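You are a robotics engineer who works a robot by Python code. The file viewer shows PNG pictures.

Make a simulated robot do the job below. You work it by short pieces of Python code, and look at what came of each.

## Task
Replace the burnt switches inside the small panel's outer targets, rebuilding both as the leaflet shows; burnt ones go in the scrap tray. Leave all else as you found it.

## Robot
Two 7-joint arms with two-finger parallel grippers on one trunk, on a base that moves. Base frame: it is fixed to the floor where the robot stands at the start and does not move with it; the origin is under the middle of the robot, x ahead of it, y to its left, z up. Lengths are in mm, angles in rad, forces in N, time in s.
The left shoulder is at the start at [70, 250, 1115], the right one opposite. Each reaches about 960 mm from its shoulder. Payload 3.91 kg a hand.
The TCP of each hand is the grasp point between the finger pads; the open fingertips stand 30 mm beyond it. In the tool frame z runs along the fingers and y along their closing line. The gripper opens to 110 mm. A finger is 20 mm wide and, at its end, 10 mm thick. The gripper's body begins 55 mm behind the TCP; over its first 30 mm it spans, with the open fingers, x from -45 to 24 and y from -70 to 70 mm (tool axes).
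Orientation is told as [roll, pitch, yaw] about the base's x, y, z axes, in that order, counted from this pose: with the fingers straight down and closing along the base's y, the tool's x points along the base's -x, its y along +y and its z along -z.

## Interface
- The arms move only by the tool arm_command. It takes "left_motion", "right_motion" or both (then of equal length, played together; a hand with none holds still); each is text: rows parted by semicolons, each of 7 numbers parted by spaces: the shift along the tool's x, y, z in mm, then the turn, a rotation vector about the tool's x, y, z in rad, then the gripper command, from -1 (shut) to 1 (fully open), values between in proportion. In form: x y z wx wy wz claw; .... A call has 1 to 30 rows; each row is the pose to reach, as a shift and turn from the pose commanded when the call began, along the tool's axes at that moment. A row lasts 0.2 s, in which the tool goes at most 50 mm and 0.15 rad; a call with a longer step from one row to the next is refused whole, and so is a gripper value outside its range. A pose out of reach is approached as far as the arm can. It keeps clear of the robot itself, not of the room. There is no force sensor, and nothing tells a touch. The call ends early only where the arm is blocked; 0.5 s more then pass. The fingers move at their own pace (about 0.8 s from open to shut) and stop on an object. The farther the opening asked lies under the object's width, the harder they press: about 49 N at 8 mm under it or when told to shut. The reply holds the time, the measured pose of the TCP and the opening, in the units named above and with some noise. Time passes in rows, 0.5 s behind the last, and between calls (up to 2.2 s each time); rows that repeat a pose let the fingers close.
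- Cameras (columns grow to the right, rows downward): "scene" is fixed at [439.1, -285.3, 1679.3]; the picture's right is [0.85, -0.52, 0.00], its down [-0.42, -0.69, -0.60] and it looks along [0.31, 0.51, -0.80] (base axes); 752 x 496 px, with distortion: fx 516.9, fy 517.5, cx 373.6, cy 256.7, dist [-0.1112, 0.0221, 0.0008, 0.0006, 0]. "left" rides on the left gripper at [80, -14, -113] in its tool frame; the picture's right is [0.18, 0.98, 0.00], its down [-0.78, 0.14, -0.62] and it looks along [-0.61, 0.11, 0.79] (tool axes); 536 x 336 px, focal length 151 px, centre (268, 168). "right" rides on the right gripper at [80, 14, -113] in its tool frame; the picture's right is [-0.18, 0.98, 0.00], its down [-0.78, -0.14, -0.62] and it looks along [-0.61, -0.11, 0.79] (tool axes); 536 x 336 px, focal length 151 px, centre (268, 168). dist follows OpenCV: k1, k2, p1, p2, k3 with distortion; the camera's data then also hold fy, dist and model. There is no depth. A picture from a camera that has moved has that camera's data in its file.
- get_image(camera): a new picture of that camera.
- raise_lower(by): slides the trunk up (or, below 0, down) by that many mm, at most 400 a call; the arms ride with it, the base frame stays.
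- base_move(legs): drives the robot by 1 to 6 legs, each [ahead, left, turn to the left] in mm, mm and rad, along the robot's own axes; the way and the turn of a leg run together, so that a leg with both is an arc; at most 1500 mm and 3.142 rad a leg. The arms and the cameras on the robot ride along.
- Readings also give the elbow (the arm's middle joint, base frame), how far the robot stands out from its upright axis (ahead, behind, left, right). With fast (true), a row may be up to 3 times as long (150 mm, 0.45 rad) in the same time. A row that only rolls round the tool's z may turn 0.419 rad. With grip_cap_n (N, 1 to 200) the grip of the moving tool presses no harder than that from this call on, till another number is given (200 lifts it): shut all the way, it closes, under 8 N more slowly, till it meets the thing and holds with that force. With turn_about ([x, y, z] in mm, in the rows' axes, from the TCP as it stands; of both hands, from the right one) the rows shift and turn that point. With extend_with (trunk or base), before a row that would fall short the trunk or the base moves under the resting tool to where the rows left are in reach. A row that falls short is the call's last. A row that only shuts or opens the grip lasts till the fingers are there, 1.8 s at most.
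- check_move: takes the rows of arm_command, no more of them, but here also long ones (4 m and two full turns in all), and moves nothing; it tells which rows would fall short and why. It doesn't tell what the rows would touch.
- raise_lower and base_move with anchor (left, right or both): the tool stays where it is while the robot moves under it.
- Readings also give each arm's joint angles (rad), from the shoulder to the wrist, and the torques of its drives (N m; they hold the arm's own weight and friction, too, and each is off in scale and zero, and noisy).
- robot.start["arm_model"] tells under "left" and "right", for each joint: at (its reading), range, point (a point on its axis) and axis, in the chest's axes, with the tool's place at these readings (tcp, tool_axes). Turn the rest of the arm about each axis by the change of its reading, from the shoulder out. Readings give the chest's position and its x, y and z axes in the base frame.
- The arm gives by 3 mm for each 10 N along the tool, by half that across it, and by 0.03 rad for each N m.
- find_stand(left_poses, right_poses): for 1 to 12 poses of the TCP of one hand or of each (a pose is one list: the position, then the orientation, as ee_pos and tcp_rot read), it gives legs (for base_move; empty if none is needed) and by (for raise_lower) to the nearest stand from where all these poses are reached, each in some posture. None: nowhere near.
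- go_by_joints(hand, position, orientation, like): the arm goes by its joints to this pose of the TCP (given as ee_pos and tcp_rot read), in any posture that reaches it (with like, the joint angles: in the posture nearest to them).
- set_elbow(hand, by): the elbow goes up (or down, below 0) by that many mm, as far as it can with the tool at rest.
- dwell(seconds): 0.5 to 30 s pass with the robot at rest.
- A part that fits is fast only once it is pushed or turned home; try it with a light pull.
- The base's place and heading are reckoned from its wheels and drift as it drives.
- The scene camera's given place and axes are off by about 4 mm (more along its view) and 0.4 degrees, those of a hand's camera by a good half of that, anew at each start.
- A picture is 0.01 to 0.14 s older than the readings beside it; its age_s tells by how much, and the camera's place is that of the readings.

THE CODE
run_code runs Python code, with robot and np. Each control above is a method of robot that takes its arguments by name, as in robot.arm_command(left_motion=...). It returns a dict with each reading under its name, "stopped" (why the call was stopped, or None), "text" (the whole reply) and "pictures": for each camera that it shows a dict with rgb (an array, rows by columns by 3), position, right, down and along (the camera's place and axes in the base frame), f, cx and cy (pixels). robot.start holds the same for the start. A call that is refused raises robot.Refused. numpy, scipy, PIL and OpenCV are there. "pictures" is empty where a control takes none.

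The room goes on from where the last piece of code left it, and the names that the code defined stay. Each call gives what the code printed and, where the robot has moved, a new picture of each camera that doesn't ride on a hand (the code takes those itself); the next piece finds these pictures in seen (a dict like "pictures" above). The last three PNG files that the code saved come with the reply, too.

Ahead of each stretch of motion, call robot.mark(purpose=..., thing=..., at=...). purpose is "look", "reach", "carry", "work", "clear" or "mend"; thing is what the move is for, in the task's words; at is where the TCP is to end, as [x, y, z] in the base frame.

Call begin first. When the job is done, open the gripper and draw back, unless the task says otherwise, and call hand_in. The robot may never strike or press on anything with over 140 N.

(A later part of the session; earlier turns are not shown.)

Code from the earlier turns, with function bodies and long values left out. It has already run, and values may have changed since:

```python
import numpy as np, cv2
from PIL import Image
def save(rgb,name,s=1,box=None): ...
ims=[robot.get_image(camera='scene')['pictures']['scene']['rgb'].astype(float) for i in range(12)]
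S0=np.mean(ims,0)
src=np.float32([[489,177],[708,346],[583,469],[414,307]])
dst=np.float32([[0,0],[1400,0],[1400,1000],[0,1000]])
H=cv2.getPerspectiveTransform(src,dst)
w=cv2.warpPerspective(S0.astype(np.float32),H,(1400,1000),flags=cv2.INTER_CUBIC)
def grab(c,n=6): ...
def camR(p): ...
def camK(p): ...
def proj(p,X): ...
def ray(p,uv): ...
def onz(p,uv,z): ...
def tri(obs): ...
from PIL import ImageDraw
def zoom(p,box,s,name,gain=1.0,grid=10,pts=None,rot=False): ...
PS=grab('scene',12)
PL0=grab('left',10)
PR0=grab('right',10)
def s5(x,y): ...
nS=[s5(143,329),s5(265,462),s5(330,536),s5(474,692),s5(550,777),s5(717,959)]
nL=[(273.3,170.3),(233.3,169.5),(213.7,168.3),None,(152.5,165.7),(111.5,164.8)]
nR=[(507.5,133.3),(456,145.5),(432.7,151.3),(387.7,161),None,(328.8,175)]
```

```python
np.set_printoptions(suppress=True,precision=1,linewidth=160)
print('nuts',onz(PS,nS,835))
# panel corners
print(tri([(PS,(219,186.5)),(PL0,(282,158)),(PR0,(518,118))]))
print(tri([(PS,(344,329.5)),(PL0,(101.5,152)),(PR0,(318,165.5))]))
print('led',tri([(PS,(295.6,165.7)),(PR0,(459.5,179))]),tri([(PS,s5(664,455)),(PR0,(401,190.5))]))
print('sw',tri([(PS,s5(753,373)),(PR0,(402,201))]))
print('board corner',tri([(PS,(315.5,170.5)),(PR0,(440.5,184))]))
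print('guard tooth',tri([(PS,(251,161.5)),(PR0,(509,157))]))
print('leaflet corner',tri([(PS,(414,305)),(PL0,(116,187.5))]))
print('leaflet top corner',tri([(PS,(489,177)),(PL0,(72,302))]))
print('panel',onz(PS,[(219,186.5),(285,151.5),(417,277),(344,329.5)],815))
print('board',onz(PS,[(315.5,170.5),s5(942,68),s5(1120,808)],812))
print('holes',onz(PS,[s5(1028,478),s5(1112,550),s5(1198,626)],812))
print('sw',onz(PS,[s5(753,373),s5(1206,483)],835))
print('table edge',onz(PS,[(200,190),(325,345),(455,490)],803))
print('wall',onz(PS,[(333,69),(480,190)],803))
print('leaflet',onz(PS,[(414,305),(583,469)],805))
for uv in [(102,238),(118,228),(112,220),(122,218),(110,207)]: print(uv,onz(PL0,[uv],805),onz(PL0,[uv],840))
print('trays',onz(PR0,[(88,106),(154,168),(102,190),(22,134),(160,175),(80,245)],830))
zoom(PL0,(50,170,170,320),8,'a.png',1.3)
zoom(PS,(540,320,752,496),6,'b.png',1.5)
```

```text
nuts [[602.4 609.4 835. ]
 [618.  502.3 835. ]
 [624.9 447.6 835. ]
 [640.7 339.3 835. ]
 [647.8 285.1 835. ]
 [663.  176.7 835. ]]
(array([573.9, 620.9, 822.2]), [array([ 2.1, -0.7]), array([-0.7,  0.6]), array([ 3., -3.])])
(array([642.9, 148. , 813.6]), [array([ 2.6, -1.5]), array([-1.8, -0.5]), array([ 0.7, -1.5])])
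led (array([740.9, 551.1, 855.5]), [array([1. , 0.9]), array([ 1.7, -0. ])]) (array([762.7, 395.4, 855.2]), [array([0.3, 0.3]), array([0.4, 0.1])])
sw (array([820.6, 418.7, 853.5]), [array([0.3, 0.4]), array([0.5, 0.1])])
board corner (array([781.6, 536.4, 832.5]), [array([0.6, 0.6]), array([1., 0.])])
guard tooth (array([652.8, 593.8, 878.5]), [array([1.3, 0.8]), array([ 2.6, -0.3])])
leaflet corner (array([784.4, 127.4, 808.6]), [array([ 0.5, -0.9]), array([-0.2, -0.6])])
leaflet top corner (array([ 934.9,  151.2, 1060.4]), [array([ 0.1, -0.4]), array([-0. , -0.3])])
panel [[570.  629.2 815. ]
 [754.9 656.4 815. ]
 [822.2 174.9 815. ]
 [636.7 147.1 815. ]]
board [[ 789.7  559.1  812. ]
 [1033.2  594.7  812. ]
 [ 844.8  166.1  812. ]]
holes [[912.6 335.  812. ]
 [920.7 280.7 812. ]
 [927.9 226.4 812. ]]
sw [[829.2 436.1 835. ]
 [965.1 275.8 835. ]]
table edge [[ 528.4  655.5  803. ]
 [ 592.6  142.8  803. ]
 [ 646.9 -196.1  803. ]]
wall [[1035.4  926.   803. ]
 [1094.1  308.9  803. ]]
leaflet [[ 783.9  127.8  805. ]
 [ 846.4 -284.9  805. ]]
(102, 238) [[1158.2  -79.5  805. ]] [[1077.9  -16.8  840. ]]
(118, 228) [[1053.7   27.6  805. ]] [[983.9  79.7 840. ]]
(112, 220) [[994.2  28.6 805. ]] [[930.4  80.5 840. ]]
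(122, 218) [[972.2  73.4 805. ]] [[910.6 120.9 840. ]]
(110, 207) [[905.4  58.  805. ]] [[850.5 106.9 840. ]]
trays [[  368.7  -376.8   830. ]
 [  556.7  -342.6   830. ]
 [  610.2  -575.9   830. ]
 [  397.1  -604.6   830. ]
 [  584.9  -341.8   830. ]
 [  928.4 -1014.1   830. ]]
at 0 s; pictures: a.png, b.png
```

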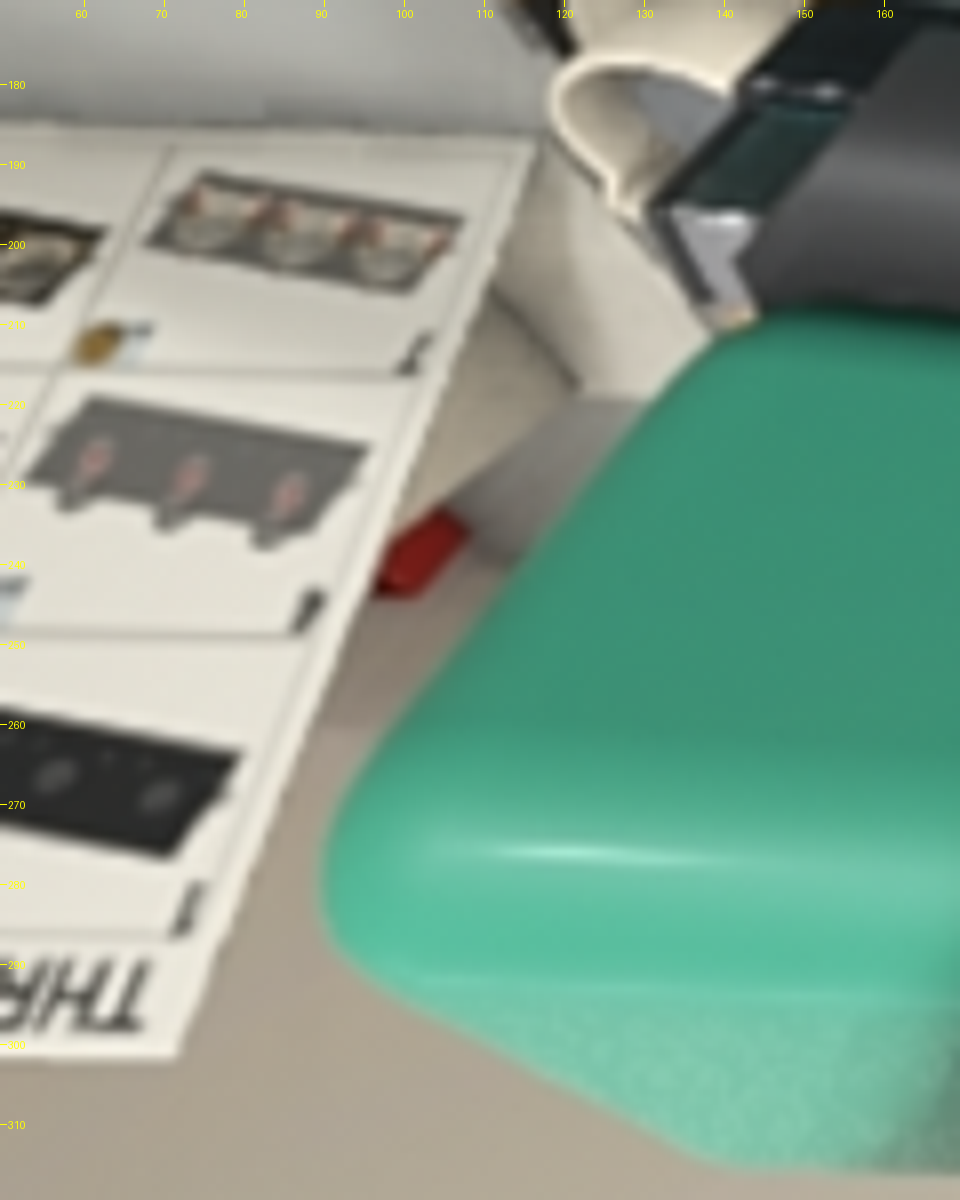

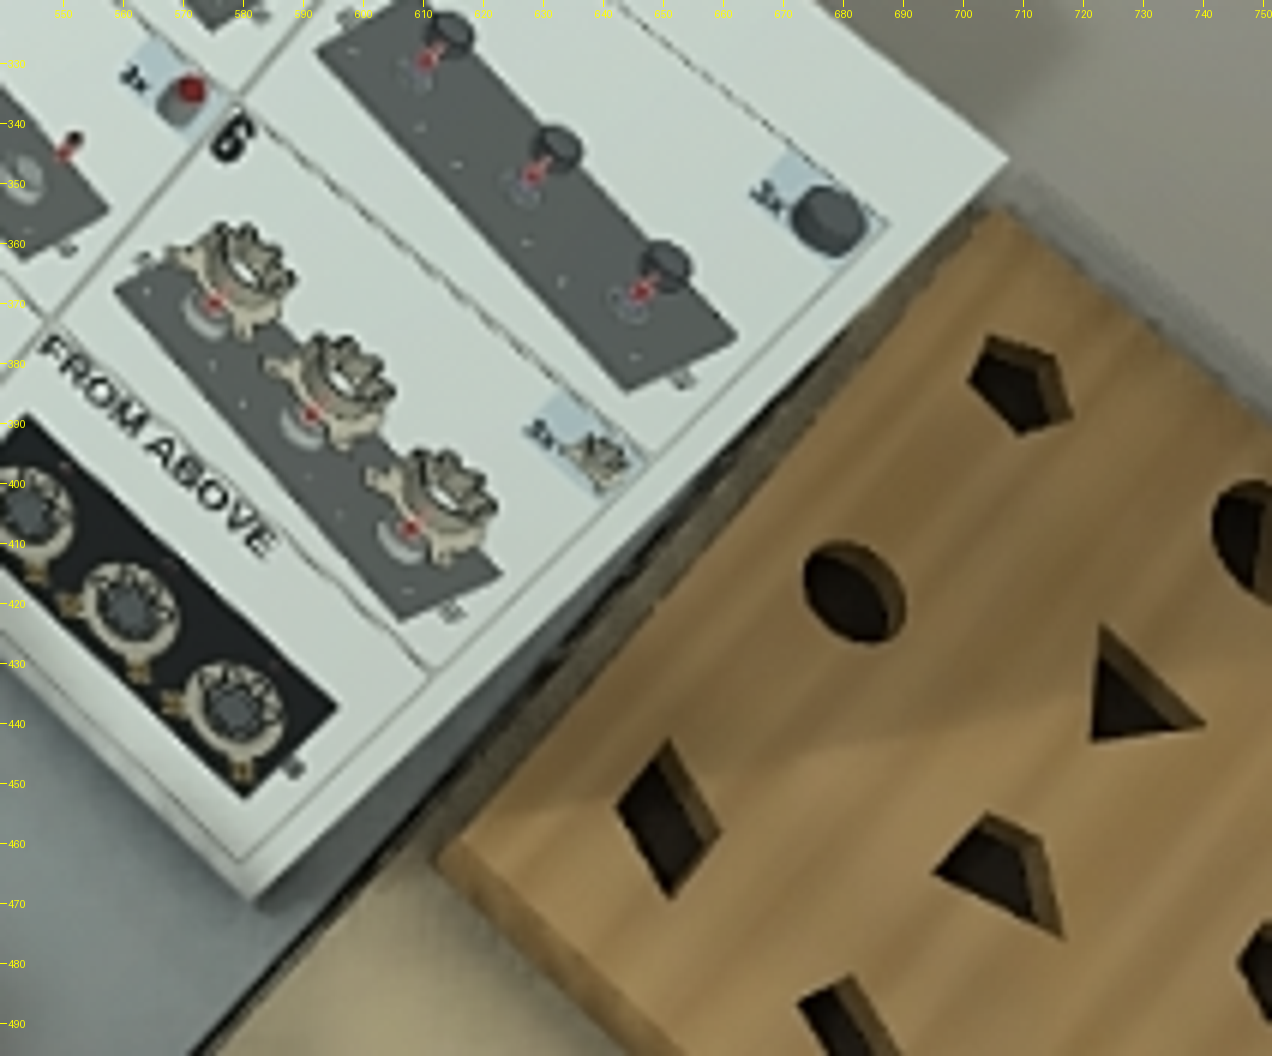

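```python
from scipy.spatial.transform import Rotation as Rot, Slerp
R0=np.diag([-1.,1,-1])
def RR(yaw=0,pitch=0,roll=0): return Rot.from_euler('xyz',[roll,pitch,yaw]).as_matrix()@R0
def rpyR(r): return RR(r[2],r[1],r[0])
CMD={}
LAST=robot.start
def meas(h,r=None):
    r=r or LAST
    return np.array(r[h+'_ee_pos'],float),rpyR(r[h+'_tcp_rot'])
for h in('left','right'):
    CMD[h]=dict(p=meas(h)[0],R=RR(0),g=110.)
def rows_text(h,poses):
    p0,Rc=CMD[h]['p'],CMD[h]['R'];out=[]
    for p,R,g in poses:
        d=Rc.T@(np.array(p)-p0); w=Rot.from_matrix(Rc.T@R).as_rotvec()
        out.append('%.2f %.2f %.2f %.5f %.5f %.5f %.4f'%(*d,*w,np.clip(g/55-1,-1,1)))
    return '; '.join(out)
def status(h,r=None):
    r=r or LAST
    p,R=meas(h,r)
    print(h,'t',r['time_s'],'pos',p,'rot',r[h+'_tcp_rot'],'err',p-CMD[h]['p'],'rerr(mrad)',1000*Rot.from_matrix(R@CMD[h]['R'].T).as_rotvec(),'gap',r[h+'_finger_gap'],'stopped',r['stopped'])
    print('   q',r[h+'_joint angles'],'tq',r[h+'_joint torques'],'elbow',r[h+'_elbow'])
LOG=[]
def send(h,poses,quiet=False,**kw):
    global LAST
    r=robot.arm_command(**{h+'_motion':rows_text(h,poses)},**kw)
    LAST=r;LOG.append(r['text'])
    p,R,g=poses[-1]; CMD[h]=dict(p=np.array(p,float),R=R,g=g)
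    if not quiet: status(h)
    if r['stopped']: print(r['text'])
    return r
def line(h,p1,R1=None,g1=None,v=40,w=0.12,n=None,start=None):
    p0,Ra,g0=start or (CMD[h]['p'],CMD[h]['R'],CMD[h]['g'])
    p1=np.array(p1,float);R1=Ra if R1 is None else R1;g1=g0 if g1 is None else g1
    rv=Rot.from_matrix(R1@Ra.T).as_rotvec()
    if n is None: n=max(1,int(np.ceil(1.25*max(np.linalg.norm(p1-p0)/v,np.linalg.norm(rv)/w))))
    out=[]
    for i in range(1,n+1):
        t=i/n; s=0.5*t+0.5*(3*t*t-2*t**3)
        out.append((p0+s*(p1-p0),Rot.from_rotvec(s*rv).as_matrix()@Ra,g0+(g1-g0)*min(1,1.3*t)))
    return out
robot.mark(purpose='reach',thing='left target, outer nut',at=[600,600,1030])
r=send('left',line('left',[600,600,1030],RR(0),60))
PL1=grab('left',8)
zoom(PL1,(0,0,536,336),3,'left.png',1.2,grid=20)
zoom(PL1,(0,130,170,300),7,'a.png',1.3)
```

```text
left t 2.4 pos [ 599.5  600.2 1031.9] rot [-0.001, -0.001, 0.0] err [-0.5  0.2  1.9] rerr(mrad) [-1. -1. -0.] gap 60.1 stopped None
   q [-0.688, 2.149, 0.443, 1.297, 2.086, -1.395, 0.0] tq [20.19, 21.25, 6.87, -5.84, 0.01, 0.1, 0.02] elbow [224.5, 580.1, 1277.9]
at 2 s; pictures: scene, left.png, a.png
```

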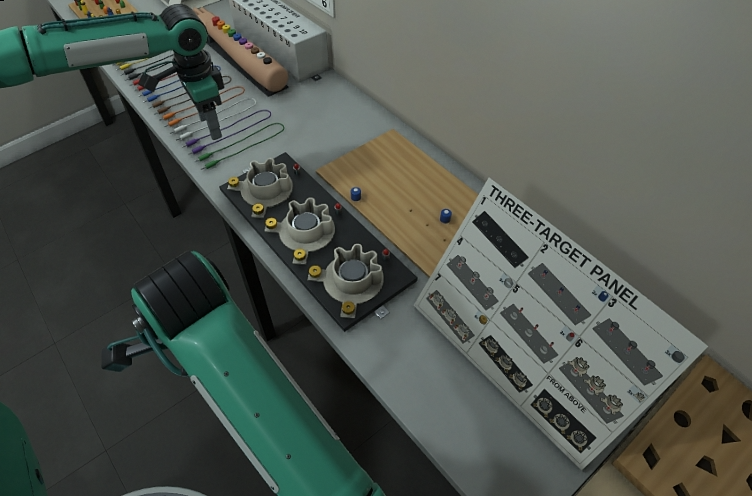

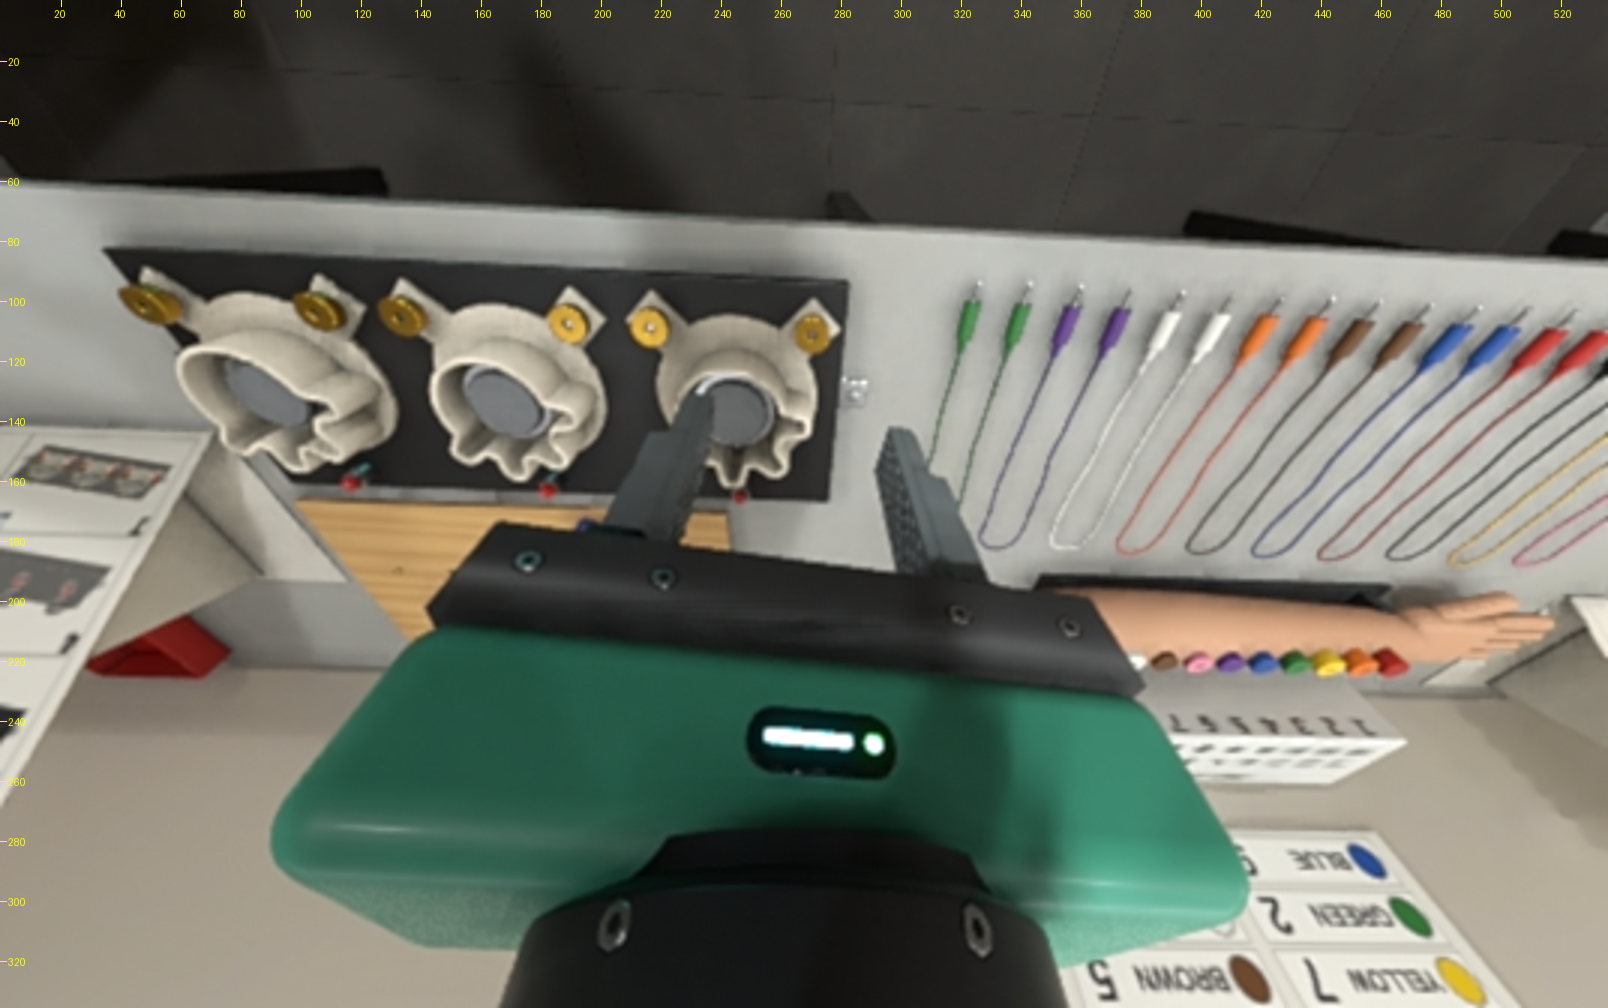

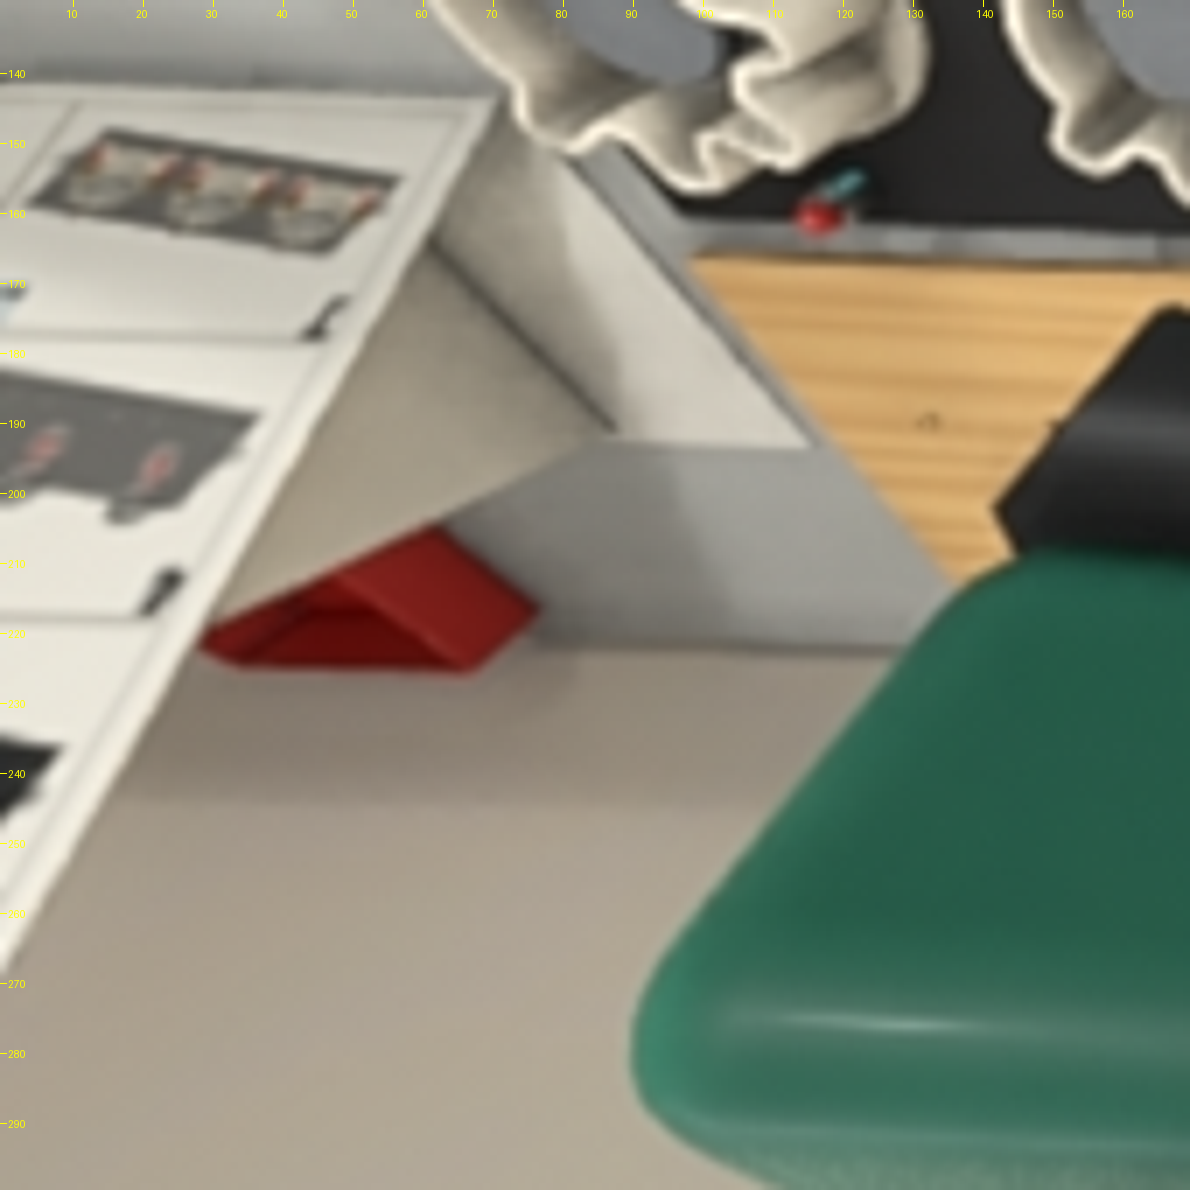

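```python
TH=0.139
U=np.array([np.cos(TH),np.sin(TH),0]);V=np.array([-np.sin(TH),np.cos(TH),0])
def uv_(X): X=np.atleast_2d(X); return np.c_[X@U,X@V,X[:,2]]
def xy_(u,v,z): return U*u+V*v+np.array([0,0,z])
n1=[(269.7,110.6),(216,108.8),(189,107.6),(133.3,104.8),(106,103.2),(49.5,101)]
for i in range(6):
    obs=[(PS,nS[i]),(PL1,n1[i])]+([(PL0,nL[i])] if nL[i] else [])
    X,e=tri(obs);print(i,X,uv_(X),e)
for z in (800,810):
    print(z,'tray bottom',uv_(onz(PL1,[(61.5,204.5),(76.5,216.5)],z)),'wall',uv_(onz(PL1,[(80,222),(125,222.5)],z)),'stand',uv_(onz(PL1,[(70,143.5),(115,193),(87.5,191)],z)))
    print('board',uv_(onz(PL1,[(97.5,166.5),(135,212)],z+6)))
for z in (830,840,850): print(z,'tray top',uv_(onz(PL1,[(48,211.5),(67,225.5),(33,225)],z)))
for o in [[(PS,(489,177)),(PL0,(72,302))],[(PS,(414,305)),(PL0,(116,187.5)),(PL1,(70.5,143.5))],[(PS,s5(1198,626)),(PL1,(132,190))],[(PS,(344,329.5)),(PL1,(34,83))],[(PS,(219,186.5)),(PL1,(282,94))],[(PS,(285,151.5)),(PL1,(275,166.5))],[(PS,(315.5,170.5)),(PL1,(242,171))],[(PS,(381.5,311.5)),(PL0,(115,173))],[(PL0,(283.5,178.5)),(PL1,(284,130.5))],[(PL0,(108.3,236)),(PL1,(76.5,216.5))],[(PL0,(101.5,244)),(PL1,(67,225.5))]]:
    X,e=tri(o);print(uv_(X),e)
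```

```text
0 [605.5 605.2 839.3] [[683.6 515.5 839.3]] [array([ 1.5, -0.7]), array([ 0.5, -2.9]), array([-0.1,  0.6])]
1 [621.6 500.3 838.3] [[684.9 409.3 838.3]] [array([ 1.6, -1.1]), array([-0.3, -2.8]), array([0.2, 0.3])]
2 [629.1 447.9 835.9] [[685.1 356.4 835.9]] [array([ 1.7, -1.1]), array([-0.3, -2.9]), array([0.1, 0.4])]
3 [644.8 341.  834.5] [[685.9 248.3 834.5]] [array([ 1.5, -1.3]), array([-0.5, -2.2])]
4 [651.8 287.4 832.5] [[685.3 194.3 832.5]] [array([ 1.4, -0.9]), array([-1.1, -2.4]), array([0.4, 0.3])]
5 [667.9 179.8 831.2] [[686.4  85.5 831.2]] [array([ 1.5, -1.3]), array([-1.2, -2.1]), array([ 0.2, -0.1])]
800 tray bottom [[1058.4 -211.3  800. ]
 [1131.2 -211.8  800. ]] wall [[1169.3 -225.6  800. ]
 [1165.8  -46.9  800. ]] stand [[804.2   7.4 800. ]
 [989.5  14.4 800. ]
 [983.3 -70.3 800. ]]
board [[ 872.8   37.5  806. ]
 [1084.3   36.8  806. ]]
810 tray bottom [[1044.9 -190.5  810. ]
 [1115.6 -190.9  810. ]] wall [[1152.5 -204.3  810. ]
 [1149.2  -30.8  810. ]] stand [[798.1  22.  810. ]
 [978.   28.7 810. ]
 [971.9 -53.5 810. ]]
board [[ 864.6   51.4  816. ]
 [1069.8   50.7  816. ]]
830 tray top [[1058.4 -224.7  830. ]
 [1145.  -227.4  830. ]
 [1146.5 -352.1  830. ]]
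840 tray top [[1043.6 -201.4  840. ]
 [1127.4 -204.   840. ]
 [1128.9 -324.7  840. ]]
850 tray top [[1028.8 -178.1  850. ]
 [1109.9 -180.6  850. ]
 [1111.3 -297.3  850. ]]
[[ 946.8   20.2 1060.4]] [array([ 0.1, -0.4]), array([-0. , -0.3])]
[[796.8  17.9 807.3]] [array([ 1.1, -1.3]), array([ 0.7, -0.4]), array([-1.4, -1. ])]
[[953.3  96.6 813.4]] [array([ 0.7, -1.4]), array([-0.2, -1. ])]
[[657.6  59.2 812.2]] [array([ 2.3, -1.9]), array([-1.5, -3.3])]
[[655.8 538.1 821.5]] [array([ 2.2, -1.4]), array([ 0.5, -3.4])]
[[834.8 535.2 826.7]] [array([ 0.4, -0.8]), array([-0.1, -0.8])]
[[862.  444.8 814.3]] [array([ 0.7, -1.3]), array([-0.2, -1.2])]
[[735.3  46.9 807. ]] [array([ 0.3, -0.5]), array([-0.1, -0.3])]
[[750.  553.4 793.6]] [array([-0., -0.]), array([ 0.1, -0. ])]
[[1139.7 -223.1  793.9]] [array([-0.1,  0.1]), array([ 0.2, -0.1])]
[[1147.5 -230.5  827.5]] [array([-0.3,  0.2]), array([ 0.3, -0.2])]
at 2 s; pictures: none, as the robot has not moved
```

```python
print('legs scene',uv_(onz(PS,[(268,340),(176,216)],0)))
print('legs right cam',uv_(onz(PR0,[(366,77),(238,119),(208,87),(507,29)],0)))
print('legs left cam',uv_(onz(PL0,[(280,93),(143,90),(104,36),(386,102)],0)))
for z in (150,200,250,300,350):
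    print(z,'base rim R',onz(PR0,[(187,0),(205,25),(245,40),(280,28),(299,0)],z)[:,:2].round(0).tolist(),'S',onz(PS,[(122,495),(165,486),(205,494)],z)[:,:2].round(0).tolist())
print('edge R table',uv_(onz(PR0,[(56,60),(100,97),(180,180)],800)))
print('edge main',uv_(onz(PL1,[(10,61),(280,73),(530,86)],800)))
zoom(PR0,(0,0,536,200),3,'a.png',2.5,grid=20)
zoom(PS,(0,250,420,496),3,'b.png',2.0,grid=20)
zoom(PL0,(0,0,536,200),3,'left.png',2.5,grid=20)
```

```text
legs scene [[ 650.3  575.5    0. ]
 [ 657.3 1345.3    0. ]]
legs right cam [[ 690.8  581.4    0. ]
 [ 681.1 -366.3    0. ]
 [ 407.5 -468.7    0. ]
 [ 689.3 1342.3    0. ]]
legs left cam [[ 660.   583.6    0. ]
 [ 679.2 -362.9    0. ]
 [ 401.4 -456.3    0. ]
 [ 688.3 1352.8    0. ]]
150 base rim R [[94.0, -295.0], [189.0, -249.0], [280.0, -67.0], [267.0, 119.0], [188.0, 219.0]] S [[-22.0, 338.0], [97.0, 301.0], [191.0, 223.0]]
200 base rim R [[106.0, -279.0], [196.0, -235.0], [283.0, -62.0], [271.0, 116.0], [195.0, 211.0]] S [[-7.0, 318.0], [108.0, 281.0], [199.0, 206.0]]
250 base rim R [[118.0, -262.0], [204.0, -221.0], [286.0, -57.0], [275.0, 112.0], [203.0, 202.0]] S [[8.0, 297.0], [119.0, 262.0], [207.0, 189.0]]
300 base rim R [[130.0, -246.0], [211.0, -207.0], [290.0, -51.0], [278.0, 108.0], [210.0, 194.0]] S [[23.0, 277.0], [131.0, 243.0], [215.0, 173.0]]
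350 base rim R [[142.0, -230.0], [219.0, -192.0], [293.0, -46.0], [282.0, 105.0], [218.0, 185.0]] S [[38.0, 257.0], [142.0, 224.0], [223.0, 156.0]]
edge R table [[ 222.6 -429.8  800. ]
 [ 304.3 -411.6  800. ]
 [ 587.7 -405.2  800. ]]
edge main [[ 630.2   28.8  800. ]
 [ 629.3  532.2  800. ]
 [ 631.7 1041.2  800. ]]
at 2 s; pictures: a.png, b.png, left.png
```

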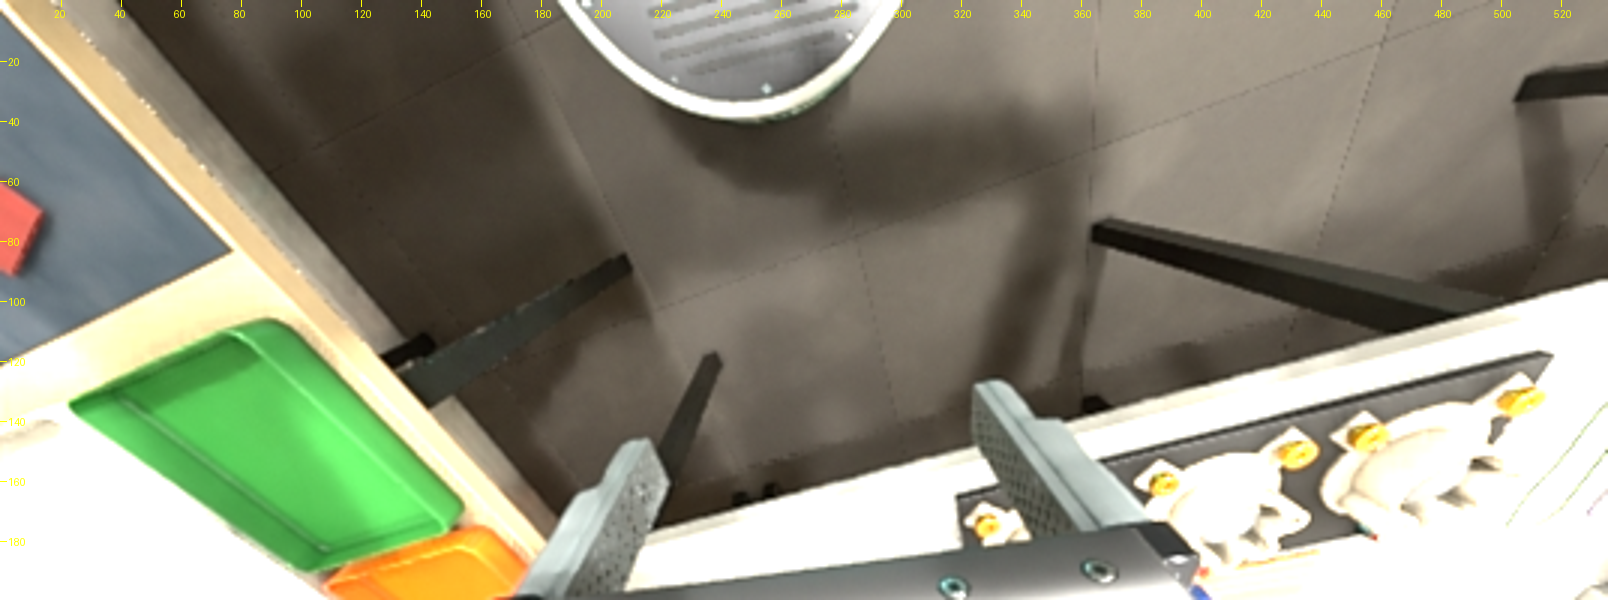

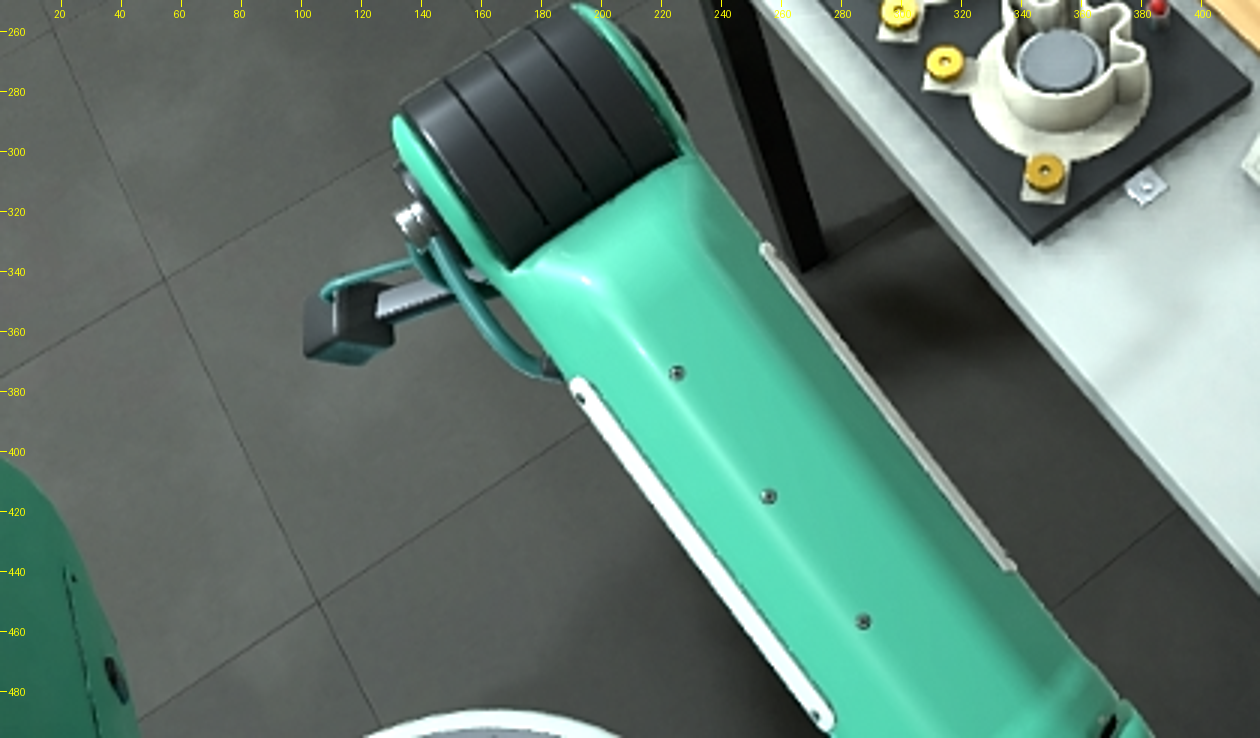

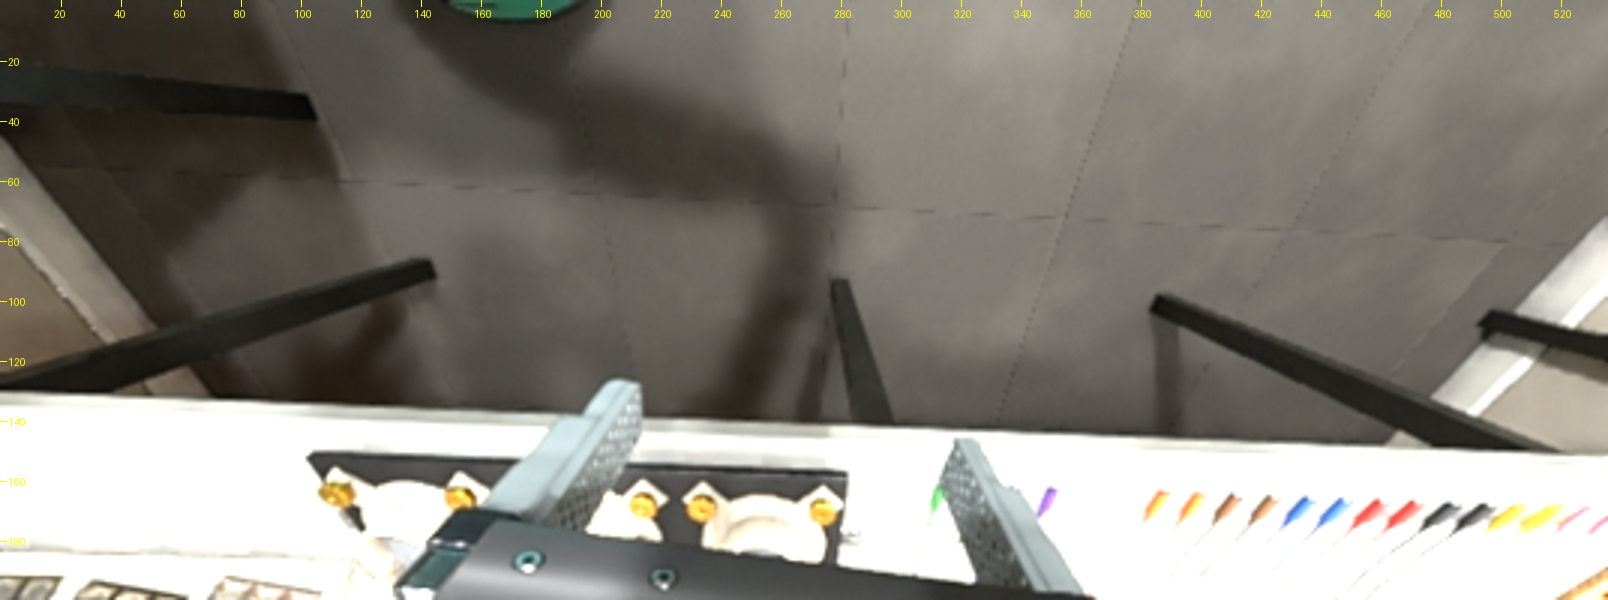

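```python
from scipy.optimize import least_squares
AM=robot.start['arm_model']
def fk(h,q):
    m=AM[h];Rr=np.eye(3);t=np.zeros(3);pts=[]
    for i in range(7):
        a=np.array(m['axis'][i]);a=a/np.linalg.norm(a);p=np.array(m['point'][i])
        pts.append(Rr@p+t)
        Ri=Rot.from_rotvec(a*(q[i]-m['at'][i])).as_matrix()
        t=Rr@(p-Ri@p)+t;Rr=Rr@Ri
    return Rr@np.array(m['tcp'])+t,Rr@np.array(m['tool_axes']).T,np.array(pts)
def Rz(a): return Rot.from_euler('z',a).as_matrix()
def ik(h,stand,p,R,q0,elb=None):
    # stand: (u,v,phi,zchest); p,R in table frame
    c=np.array([stand[0],stand[1],stand[3]]);Rc=Rz(stand[2])
    pc=Rc.T@(np.array(p)-c);Rt=Rc.T@R
    lo,hi=np.array(AM[h]['range']).T
    def f(q):
        P,Rm,pts=fk(h,q)
        e=[*(P-pc),*(300*Rot.from_matrix(Rm@Rt.T).as_rotvec()),*(0.3*(q-q0))]
        if elb: e.append(elb*(pts[3][2]-600))
        return e
    s=least_squares(f,np.clip(q0,lo+.03,hi-.03),bounds=(lo+.02,hi-.02))
    P,Rm,pts=fk(h,s.x)
    return s.x,np.linalg.norm(P-pc),pts@Rc.T+c
def segdist(a,b,c,d):
    t=np.linspace(0,1,60)[:,None];A=a+t*(b-a);B=c+t*(d-c)
    return np.min(np.linalg.norm(A[:,None]-B[None],axis=2))
qL=np.array(LAST['left_joint angles']);qR=np.array(LAST['right_joint angles'])
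np.set_printoptions(precision=2)
for st in [(340,120,0.25,1200),(340,120,0.25,1270),(360,140,0.15,1250),(380,150,0.1,1250)]:
    print('stand',st)
    for nm,h,p,yaw in [('tray','right',(1080,-245,860),0),('sockL','right',(740,463,860),0.5),('sockR','right',(740,137,860),0),('sw1','right',(878,320,860),0),('sw2','right',(990,145,860),0),('nutL','left',(684,516,855),0),('nutR','left',(686,85,855),0),('tgtR','left',(740,137,880),0),('park','left',(950,380,860),0)]:
        q,e,pts=ik(h,st,p,RR(yaw),qL if h=='left' else qR)
        print('  ',nm,q,round(e,1),'elbow',pts[3].round(0),'clear leaflet',round(segdist(pts[3],pts[5],np.array([950,20,1060.]),np.array([950,-400,1060.]))))
np.set_printoptions(precision=1)
```

```text
stand (340, 120, 0.25, 1200)
   tray [ 1.18  1.05 -1.37  1.26 -1.71  1.38 -2.69] 0.0 elbow [ 745. -386. 1122.] clear leaflet 18
   sockL [ 1.27 -0.25 -1.64  1.24 -1.85  1.49 -1.88] 0.0 elbow [ 791.   98. 1087.] clear leaflet 179
   sockR [ 1.12  0.58 -1.55  2.17 -2.01  1.6  -1.31] 0.0 elbow [ 819. -225. 1049.] clear leaflet 132
   sw1 [ 1.25  0.14 -1.54  1.41 -1.88  1.51 -1.61] 0.0 elbow [ 843.  -48. 1078.] clear leaflet 100
   sw2 [ 1.25  0.5  -1.47  1.46 -1.85  1.48 -1.93] 0.0 elbow [ 842. -193. 1087.] clear leaflet 14
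   nutL [-1.13  2.29  0.5   2.16  1.41 -0.81  0.96] 0.0 elbow [ 516.  723. 1302.] clear leaflet 563
   nutR [-1.13  2.55  0.93  2.43  1.5  -0.73  1.49] 230.5 elbow [ 594.  658. 1336.] clear leaflet 453
   tgtR [-1.13  2.55  0.94  2.33  1.57 -0.78  1.37] 189.4 elbow [ 594.  658. 1336.] clear leaflet 434
   park [-1.13  2.55  0.74  1.82  1.83 -0.75  0.74] 134.9 elbow [ 593.  660. 1333.] clear leaflet 471
stand (340, 120, 0.25, 1270)
   tray [ 1.09  0.99 -1.4   1.16 -1.72  1.26 -2.72] 0.0 elbow [ 751. -370. 1166.] clear leaflet 34
   sockL [ 1.18 -0.27 -1.71  1.14 -1.9   1.39 -1.92] 0.0 elbow [ 775.  101. 1123.] clear leaflet 203
   sockR [ 1.03  0.57 -1.64  2.07 -2.14  1.49 -1.35] 0.0 elbow [ 805. -225. 1091.] clear leaflet 148
   sw1 [ 1.17  0.11 -1.6   1.32 -1.94  1.41 -1.65] 0.0 elbow [ 831.  -41. 1116.] clear leaflet 118
   sw2 [ 1.17  0.47 -1.53  1.37 -1.9   1.37 -1.96] 0.0 elbow [ 834. -182. 1129.] clear leaflet 25
   nutL [-1.13  2.55  0.23  2.09  1.33 -0.45  1.13] 21.9 elbow [ 589.  667. 1397.] clear leaflet 576
   nutR [-1.13  2.55  0.79  2.42  1.39 -0.63  1.5 ] 267.4 elbow [ 593.  660. 1404.] clear leaflet 478
   tgtR [-1.13  2.55  0.81  2.33  1.47 -0.67  1.38] 225.1 elbow [ 593.  659. 1404.] clear leaflet 462
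   park [-1.13  2.55  0.63  1.85  1.79 -0.63  0.76] 175.0 elbow [ 593.  661. 1401.] clear leaflet 497
stand (360, 140, 0.15, 1250)
   tray [ 1.15  0.92 -1.41  1.17 -1.74  1.31 -2.74] 0.0 elbow [ 744. -366. 1147.] clear leaflet 27
   sockL [ 1.19 -0.33 -1.73  1.2  -1.89  1.42 -1.9 ] 0.0 elbow [ 782.  100. 1111.] clear leaflet 193
   sockR [ 1.07  0.51 -1.65  2.11 -2.11  1.53 -1.36] 0.0 elbow [ 800. -228. 1076.] clear leaflet 150
   sw1 [ 1.2   0.05 -1.61  1.37 -1.93  1.44 -1.65] 0.0 elbow [ 832.  -44. 1104.] clear leaflet 114
   sw2 [ 1.2   0.4  -1.54  1.4  -1.89  1.41 -1.97] 0.0 elbow [ 831. -183. 1115.] clear leaflet 23
   nutL [-1.13  2.4   0.23  2.22  1.11 -0.57  1.35] 0.0 elbow [ 625.  699. 1362.] clear leaflet 563
   nutR [-1.13  2.55  0.81  2.44  1.4  -0.66  1.62] 245.3 elbow [ 666.  651. 1384.] clear leaflet 441
   tgtR [-1.13  2.55  0.82  2.36  1.47 -0.7   1.51] 197.8 elbow [ 666.  651. 1384.] clear leaflet 423
   park [-1.13  2.55  0.6   1.86  1.78 -0.66  0.85] 123.5 elbow [ 665.  654. 1381.] clear leaflet 458
stand (380, 150, 0.1, 1250)
   tray [ 1.15  0.9  -1.42  1.2  -1.75  1.32 -2.73] 0.0 elbow [ 744. -368. 1145.] clear leaflet 26
   sockL [ 1.18 -0.37 -1.75  1.24 -1.9   1.43 -1.88] 0.0 elbow [ 792.  101. 1110.] clear leaflet 185
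   sockR [ 1.06  0.48 -1.67  2.14 -2.13  1.54 -1.35] 0.0 elbow [ 804. -227. 1072.] clear leaflet 146
   sw1 [ 1.19  0.02 -1.63  1.4  -1.93  1.45 -1.62] 0.0 elbow [ 840.  -45. 1101.] clear leaflet 107
   sw2 [ 1.2   0.38 -1.55  1.44 -1.9   1.42 -1.95] 0.0 elbow [ 836. -186. 1113.] clear leaflet 21
   nutL [-1.13  2.29  0.2   2.3   0.98 -0.64  1.44] 0.0 elbow [ 639.  725. 1348.] clear leaflet 563
   nutR [-1.13  2.55  0.8   2.47  1.37 -0.66  1.7 ] 241.2 elbow [ 711.  646. 1384.] clear leaflet 424
   tgtR [-1.13  2.55  0.81  2.39  1.44 -0.71  1.6 ] 190.4 elbow [ 711.  646. 1384.] clear leaflet 407
   park [-1.13  2.55  0.57  1.89  1.76 -0.65  0.93] 101.2 elbow [ 710.  649. 1380.] clear leaflet 441
at 2 s; pictures: none, as the robot has not moved
```

```python
np.set_printoptions(precision=2)
def ike(h,stand,p,R,q0,ez):
    c=np.array([stand[0],stand[1],stand[3]]);Rc=Rz(stand[2])
    pc=Rc.T@(np.array(p)-c);Rt=Rc.T@R
    lo,hi=np.array(AM[h]['range']).T
    def f(q):
        P,Rm,pts=fk(h,q)
        return [*(P-pc),*(300*Rot.from_matrix(Rm@Rt.T).as_rotvec()),*(0.1*(q-q0)),0.03*(pts[3][2]+c[2]-ez)]
    s=least_squares(f,np.clip(q0,lo+.03,hi-.03),bounds=(lo+.02,hi-.02))
    P,Rm,pts=fk(h,s.x)
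    return s.x,np.linalg.norm(P-pc),pts@Rc.T+c
qL2=np.array([1.4,0.6,-1.4,1.7,1.4,-1.5,1.0])
for st in [(350,130,0.2,1200),(350,130,0.2,1270),(380,150,0.1,1250)]:
    print('stand',st)
    for nm,h,p,yaw,ez in [('tray','right',(1080,-245,860),0,1330),('tray','right',(1080,-245,860),0.7,1330),('sockL','right',(740,463,860),0.5,1200),('sockR','right',(740,137,860),0,1200),('sw1','right',(878,320,860),0,1200),('sw2','right',(990,145,860),0,1250),('nutL','left',(684,516,855),0,1200),('nutL2','left',(684,408,855),0,1200),('nutR2','left',(686,193,855),0,1200),('nutR','left',(686,85,855),0,1200),('tgtR','left',(740,137,880),0,1200),('park','left',(950,380,860),0,1200),('sw2','left',(990,145,860),0,1150)]:
        q,e,pts=ike(h,st,p,RR(yaw),qL2 if h=='left' else qR,ez)
        print('  ',nm,q,round(e,1),'elbow',pts[3].round(0),'clear leaflet',round(segdist(pts[3],pts[5],np.array([950,20,1060.]),np.array([950,-400,1060.]))))
np.set_printoptions(precision=1)
```

```text
stand (350, 130, 0.2, 1200)
   tray [ 1.85  0.84 -2.55  1.25 -1.07  0.94 -2.79] 0.0 elbow [ 788. -334. 1260.] clear leaflet 68
   tray [ 1.78  0.96 -2.33  1.49 -1.57  0.98 -2.98] 37.4 elbow [ 763. -370. 1237.] clear leaflet 34
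   sockL [ 1.59 -0.37 -2.02  1.25 -1.39  1.14 -1.86] 0.0 elbow [ 792.  128. 1200.] clear leaflet 237
   sockR [ 1.59  0.44 -2.06  2.17 -1.84  1.17 -1.16] 0.0 elbow [ 858. -180. 1200.] clear leaflet 159
   sw1 [ 1.59  0.03 -2.    1.42 -1.48  1.15 -1.58] 0.0 elbow [ 857.  -18. 1200.] clear leaflet 143
   sw2 [ 1.73  0.33 -2.24  1.46 -1.31  0.99 -1.93] 0.0 elbow [ 861. -139. 1250.] clear leaflet 64
   nutL [ 1.62  1.16 -2.13  2.23  1.26 -1.16  0.93] 0.0 elbow [ 467.  774. 1200.] clear leaflet 563
   nutL2 [ 1.6   0.86 -2.13  2.29  1.21 -1.16  1.3 ] 0.0 elbow [ 576.  727. 1200.] clear leaflet 471
   nutR2 [ 1.59  0.2  -2.06  2.14  1.31 -1.15  1.79] 0.0 elbow [ 742.  525. 1200.] clear leaflet 316
   nutR [ 1.59 -0.09 -2.02  1.95  1.41 -1.15  1.87] 0.0 elbow [ 766.  412. 1200.] clear leaflet 272
   tgtR [ 1.58  0.09 -1.94  1.94  1.44 -1.22  1.67] 0.0 elbow [ 754.  484. 1200.] clear leaflet 241
   park [ 1.59  0.43 -2.    1.45  1.64 -1.15  0.8 ] 0.0 elbow [ 699.  608. 1200.] clear leaflet 360
   sw2 [ 1.45 -0.07 -1.83  1.05  1.59 -1.3   0.93] 0.0 elbow [ 762.  419. 1150.] clear leaflet 132
stand (350, 130, 0.2, 1270)
   tray [ 1.69  0.78 -2.55  1.15 -1.01  0.84 -2.84] 0.0 elbow [ 806. -314. 1290.] clear leaflet 78
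   tray [ 1.67  0.89 -2.38  1.41 -1.57  0.84 -2.98] 35.8 elbow [ 782. -349. 1282.] clear leaflet 44
   sockL [ 1.4  -0.37 -2.02  1.15 -1.56  1.15 -1.88] 0.0 elbow [ 785.  127. 1200.] clear leaflet 242
   sockR [ 1.4   0.44 -2.06  2.08 -2.    1.18 -1.18] 0.0 elbow [ 852. -183. 1200.] clear leaflet 162
   sw1 [ 1.41  0.03 -1.96  1.33 -1.64  1.16 -1.59] 0.0 elbow [ 850.  -18. 1200.] clear leaflet 146
   sw2 [ 1.54  0.33 -2.15  1.37 -1.47  0.99 -1.92] 0.0 elbow [ 864. -140. 1250.] clear leaflet 64
   nutL [ 1.19  1.14 -1.83  2.12  1.1  -1.16  0.9 ] 0.0 elbow [ 461.  769. 1200.] clear leaflet 563
   nutL2 [ 1.34  0.86 -2.03  2.19  1.05 -1.17  1.27] 0.0 elbow [ 568.  724. 1200.] clear leaflet 471
   nutR2 [ 1.41  0.2  -2.1   2.04  1.15 -1.16  1.77] 0.0 elbow [ 734.  526. 1200.] clear leaflet 316
   nutR [ 1.41 -0.08 -2.07  1.86  1.26 -1.16  1.85] 0.0 elbow [ 759.  414. 1200.] clear leaflet 272
   tgtR [ 1.41  0.1  -1.97  1.86  1.28 -1.23  1.65] 0.0 elbow [ 748.  484. 1200.] clear leaflet 241
   park [ 1.39  0.42 -1.89  1.36  1.49 -1.16  0.78] 0.0 elbow [ 695.  603. 1200.] clear leaflet 360
   sw2 [ 1.26 -0.09 -1.71  0.94  1.38 -1.31  0.88] 0.0 elbow [ 747.  407. 1150.] clear leaflet 132
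stand (380, 150, 0.1, 1250)
   tray [ 1.74  0.72 -2.55  1.2  -1.03  0.85 -2.83] 0.0 elbow [ 803. -316. 1285.] clear leaflet 77
   tray [ 1.71  0.83 -2.38  1.45 -1.57  0.86 -2.98] 36.3 elbow [ 779. -350. 1275.] clear leaflet 42
   sockL [ 1.26 -0.38 -1.83  1.24 -1.81  1.36 -1.86] 0.2 elbow [ 798.  106. 1134.] clear leaflet 190
   sockR [ 1.46  0.36 -2.08  2.14 -1.97  1.17 -1.16] 0.0 elbow [ 859. -180. 1200.] clear leaflet 158
   sw1 [ 1.46 -0.05 -1.98  1.4  -1.61  1.16 -1.56] 0.0 elbow [ 861.  -18. 1200.] clear leaflet 141
   sw2 [ 1.6   0.26 -2.17  1.44 -1.45  0.99 -1.91] 0.0 elbow [ 869. -143. 1250.] clear leaflet 63
   nutL [ 1.18  1.31 -1.85  2.3   1.02 -1.17  1.02] 0.0 elbow [ 494.  794. 1200.] clear leaflet 563
   nutL2 [ 1.4   0.95 -2.14  2.35  0.97 -1.17  1.46] 0.0 elbow [ 631.  741. 1200.] clear leaflet 471
   nutR2 [ 1.46  0.21 -2.13  2.17  1.13 -1.16  1.98] 0.0 elbow [ 805.  508. 1200.] clear leaflet 316
   nutR [ 1.46 -0.08 -2.08  1.96  1.26 -1.16  2.03] 0.0 elbow [ 819.  394. 1200.] clear leaflet 268
   tgtR [ 1.46  0.13 -1.99  1.99  1.28 -1.23  1.83] 0.0 elbow [ 812.  477. 1200.] clear leaflet 241
   park [ 1.44  0.59 -1.91  1.6   1.44 -1.16  0.95] 0.0 elbow [ 737.  644. 1200.] clear leaflet 360
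   sw2 [ 1.32  0.07 -1.75  1.21  1.4  -1.31  1.08] 0.0 elbow [ 806.  451. 1150.] clear leaflet 132
at 2 s; pictures: none, as the robot has not moved
```

```python
PS=grab('scene',24)
def leafcell(x0,y0,x1,y1,s,name):
    M=np.array([[s,0,-x0*s],[0,s,-y0*s],[0,0,1]])@H
    w=cv2.warpPerspective(PS['rgb'].astype(np.float32),M,(int((x1-x0)*s),int((y1-y0)*s)),flags=cv2.INTER_LANCZOS4)
    save(np.clip(w*1.7,0,255),name)
zoom(PS,(420,245,520,360),11,'a.png',1.7)
zoom(PS,(520,250,700,400),8,'b.png',1.7)
zoom(PS,(465,200,600,370),7,'c.png',1.7)
```

```text
at 2 s; pictures: a.png, b.png, c.png
```

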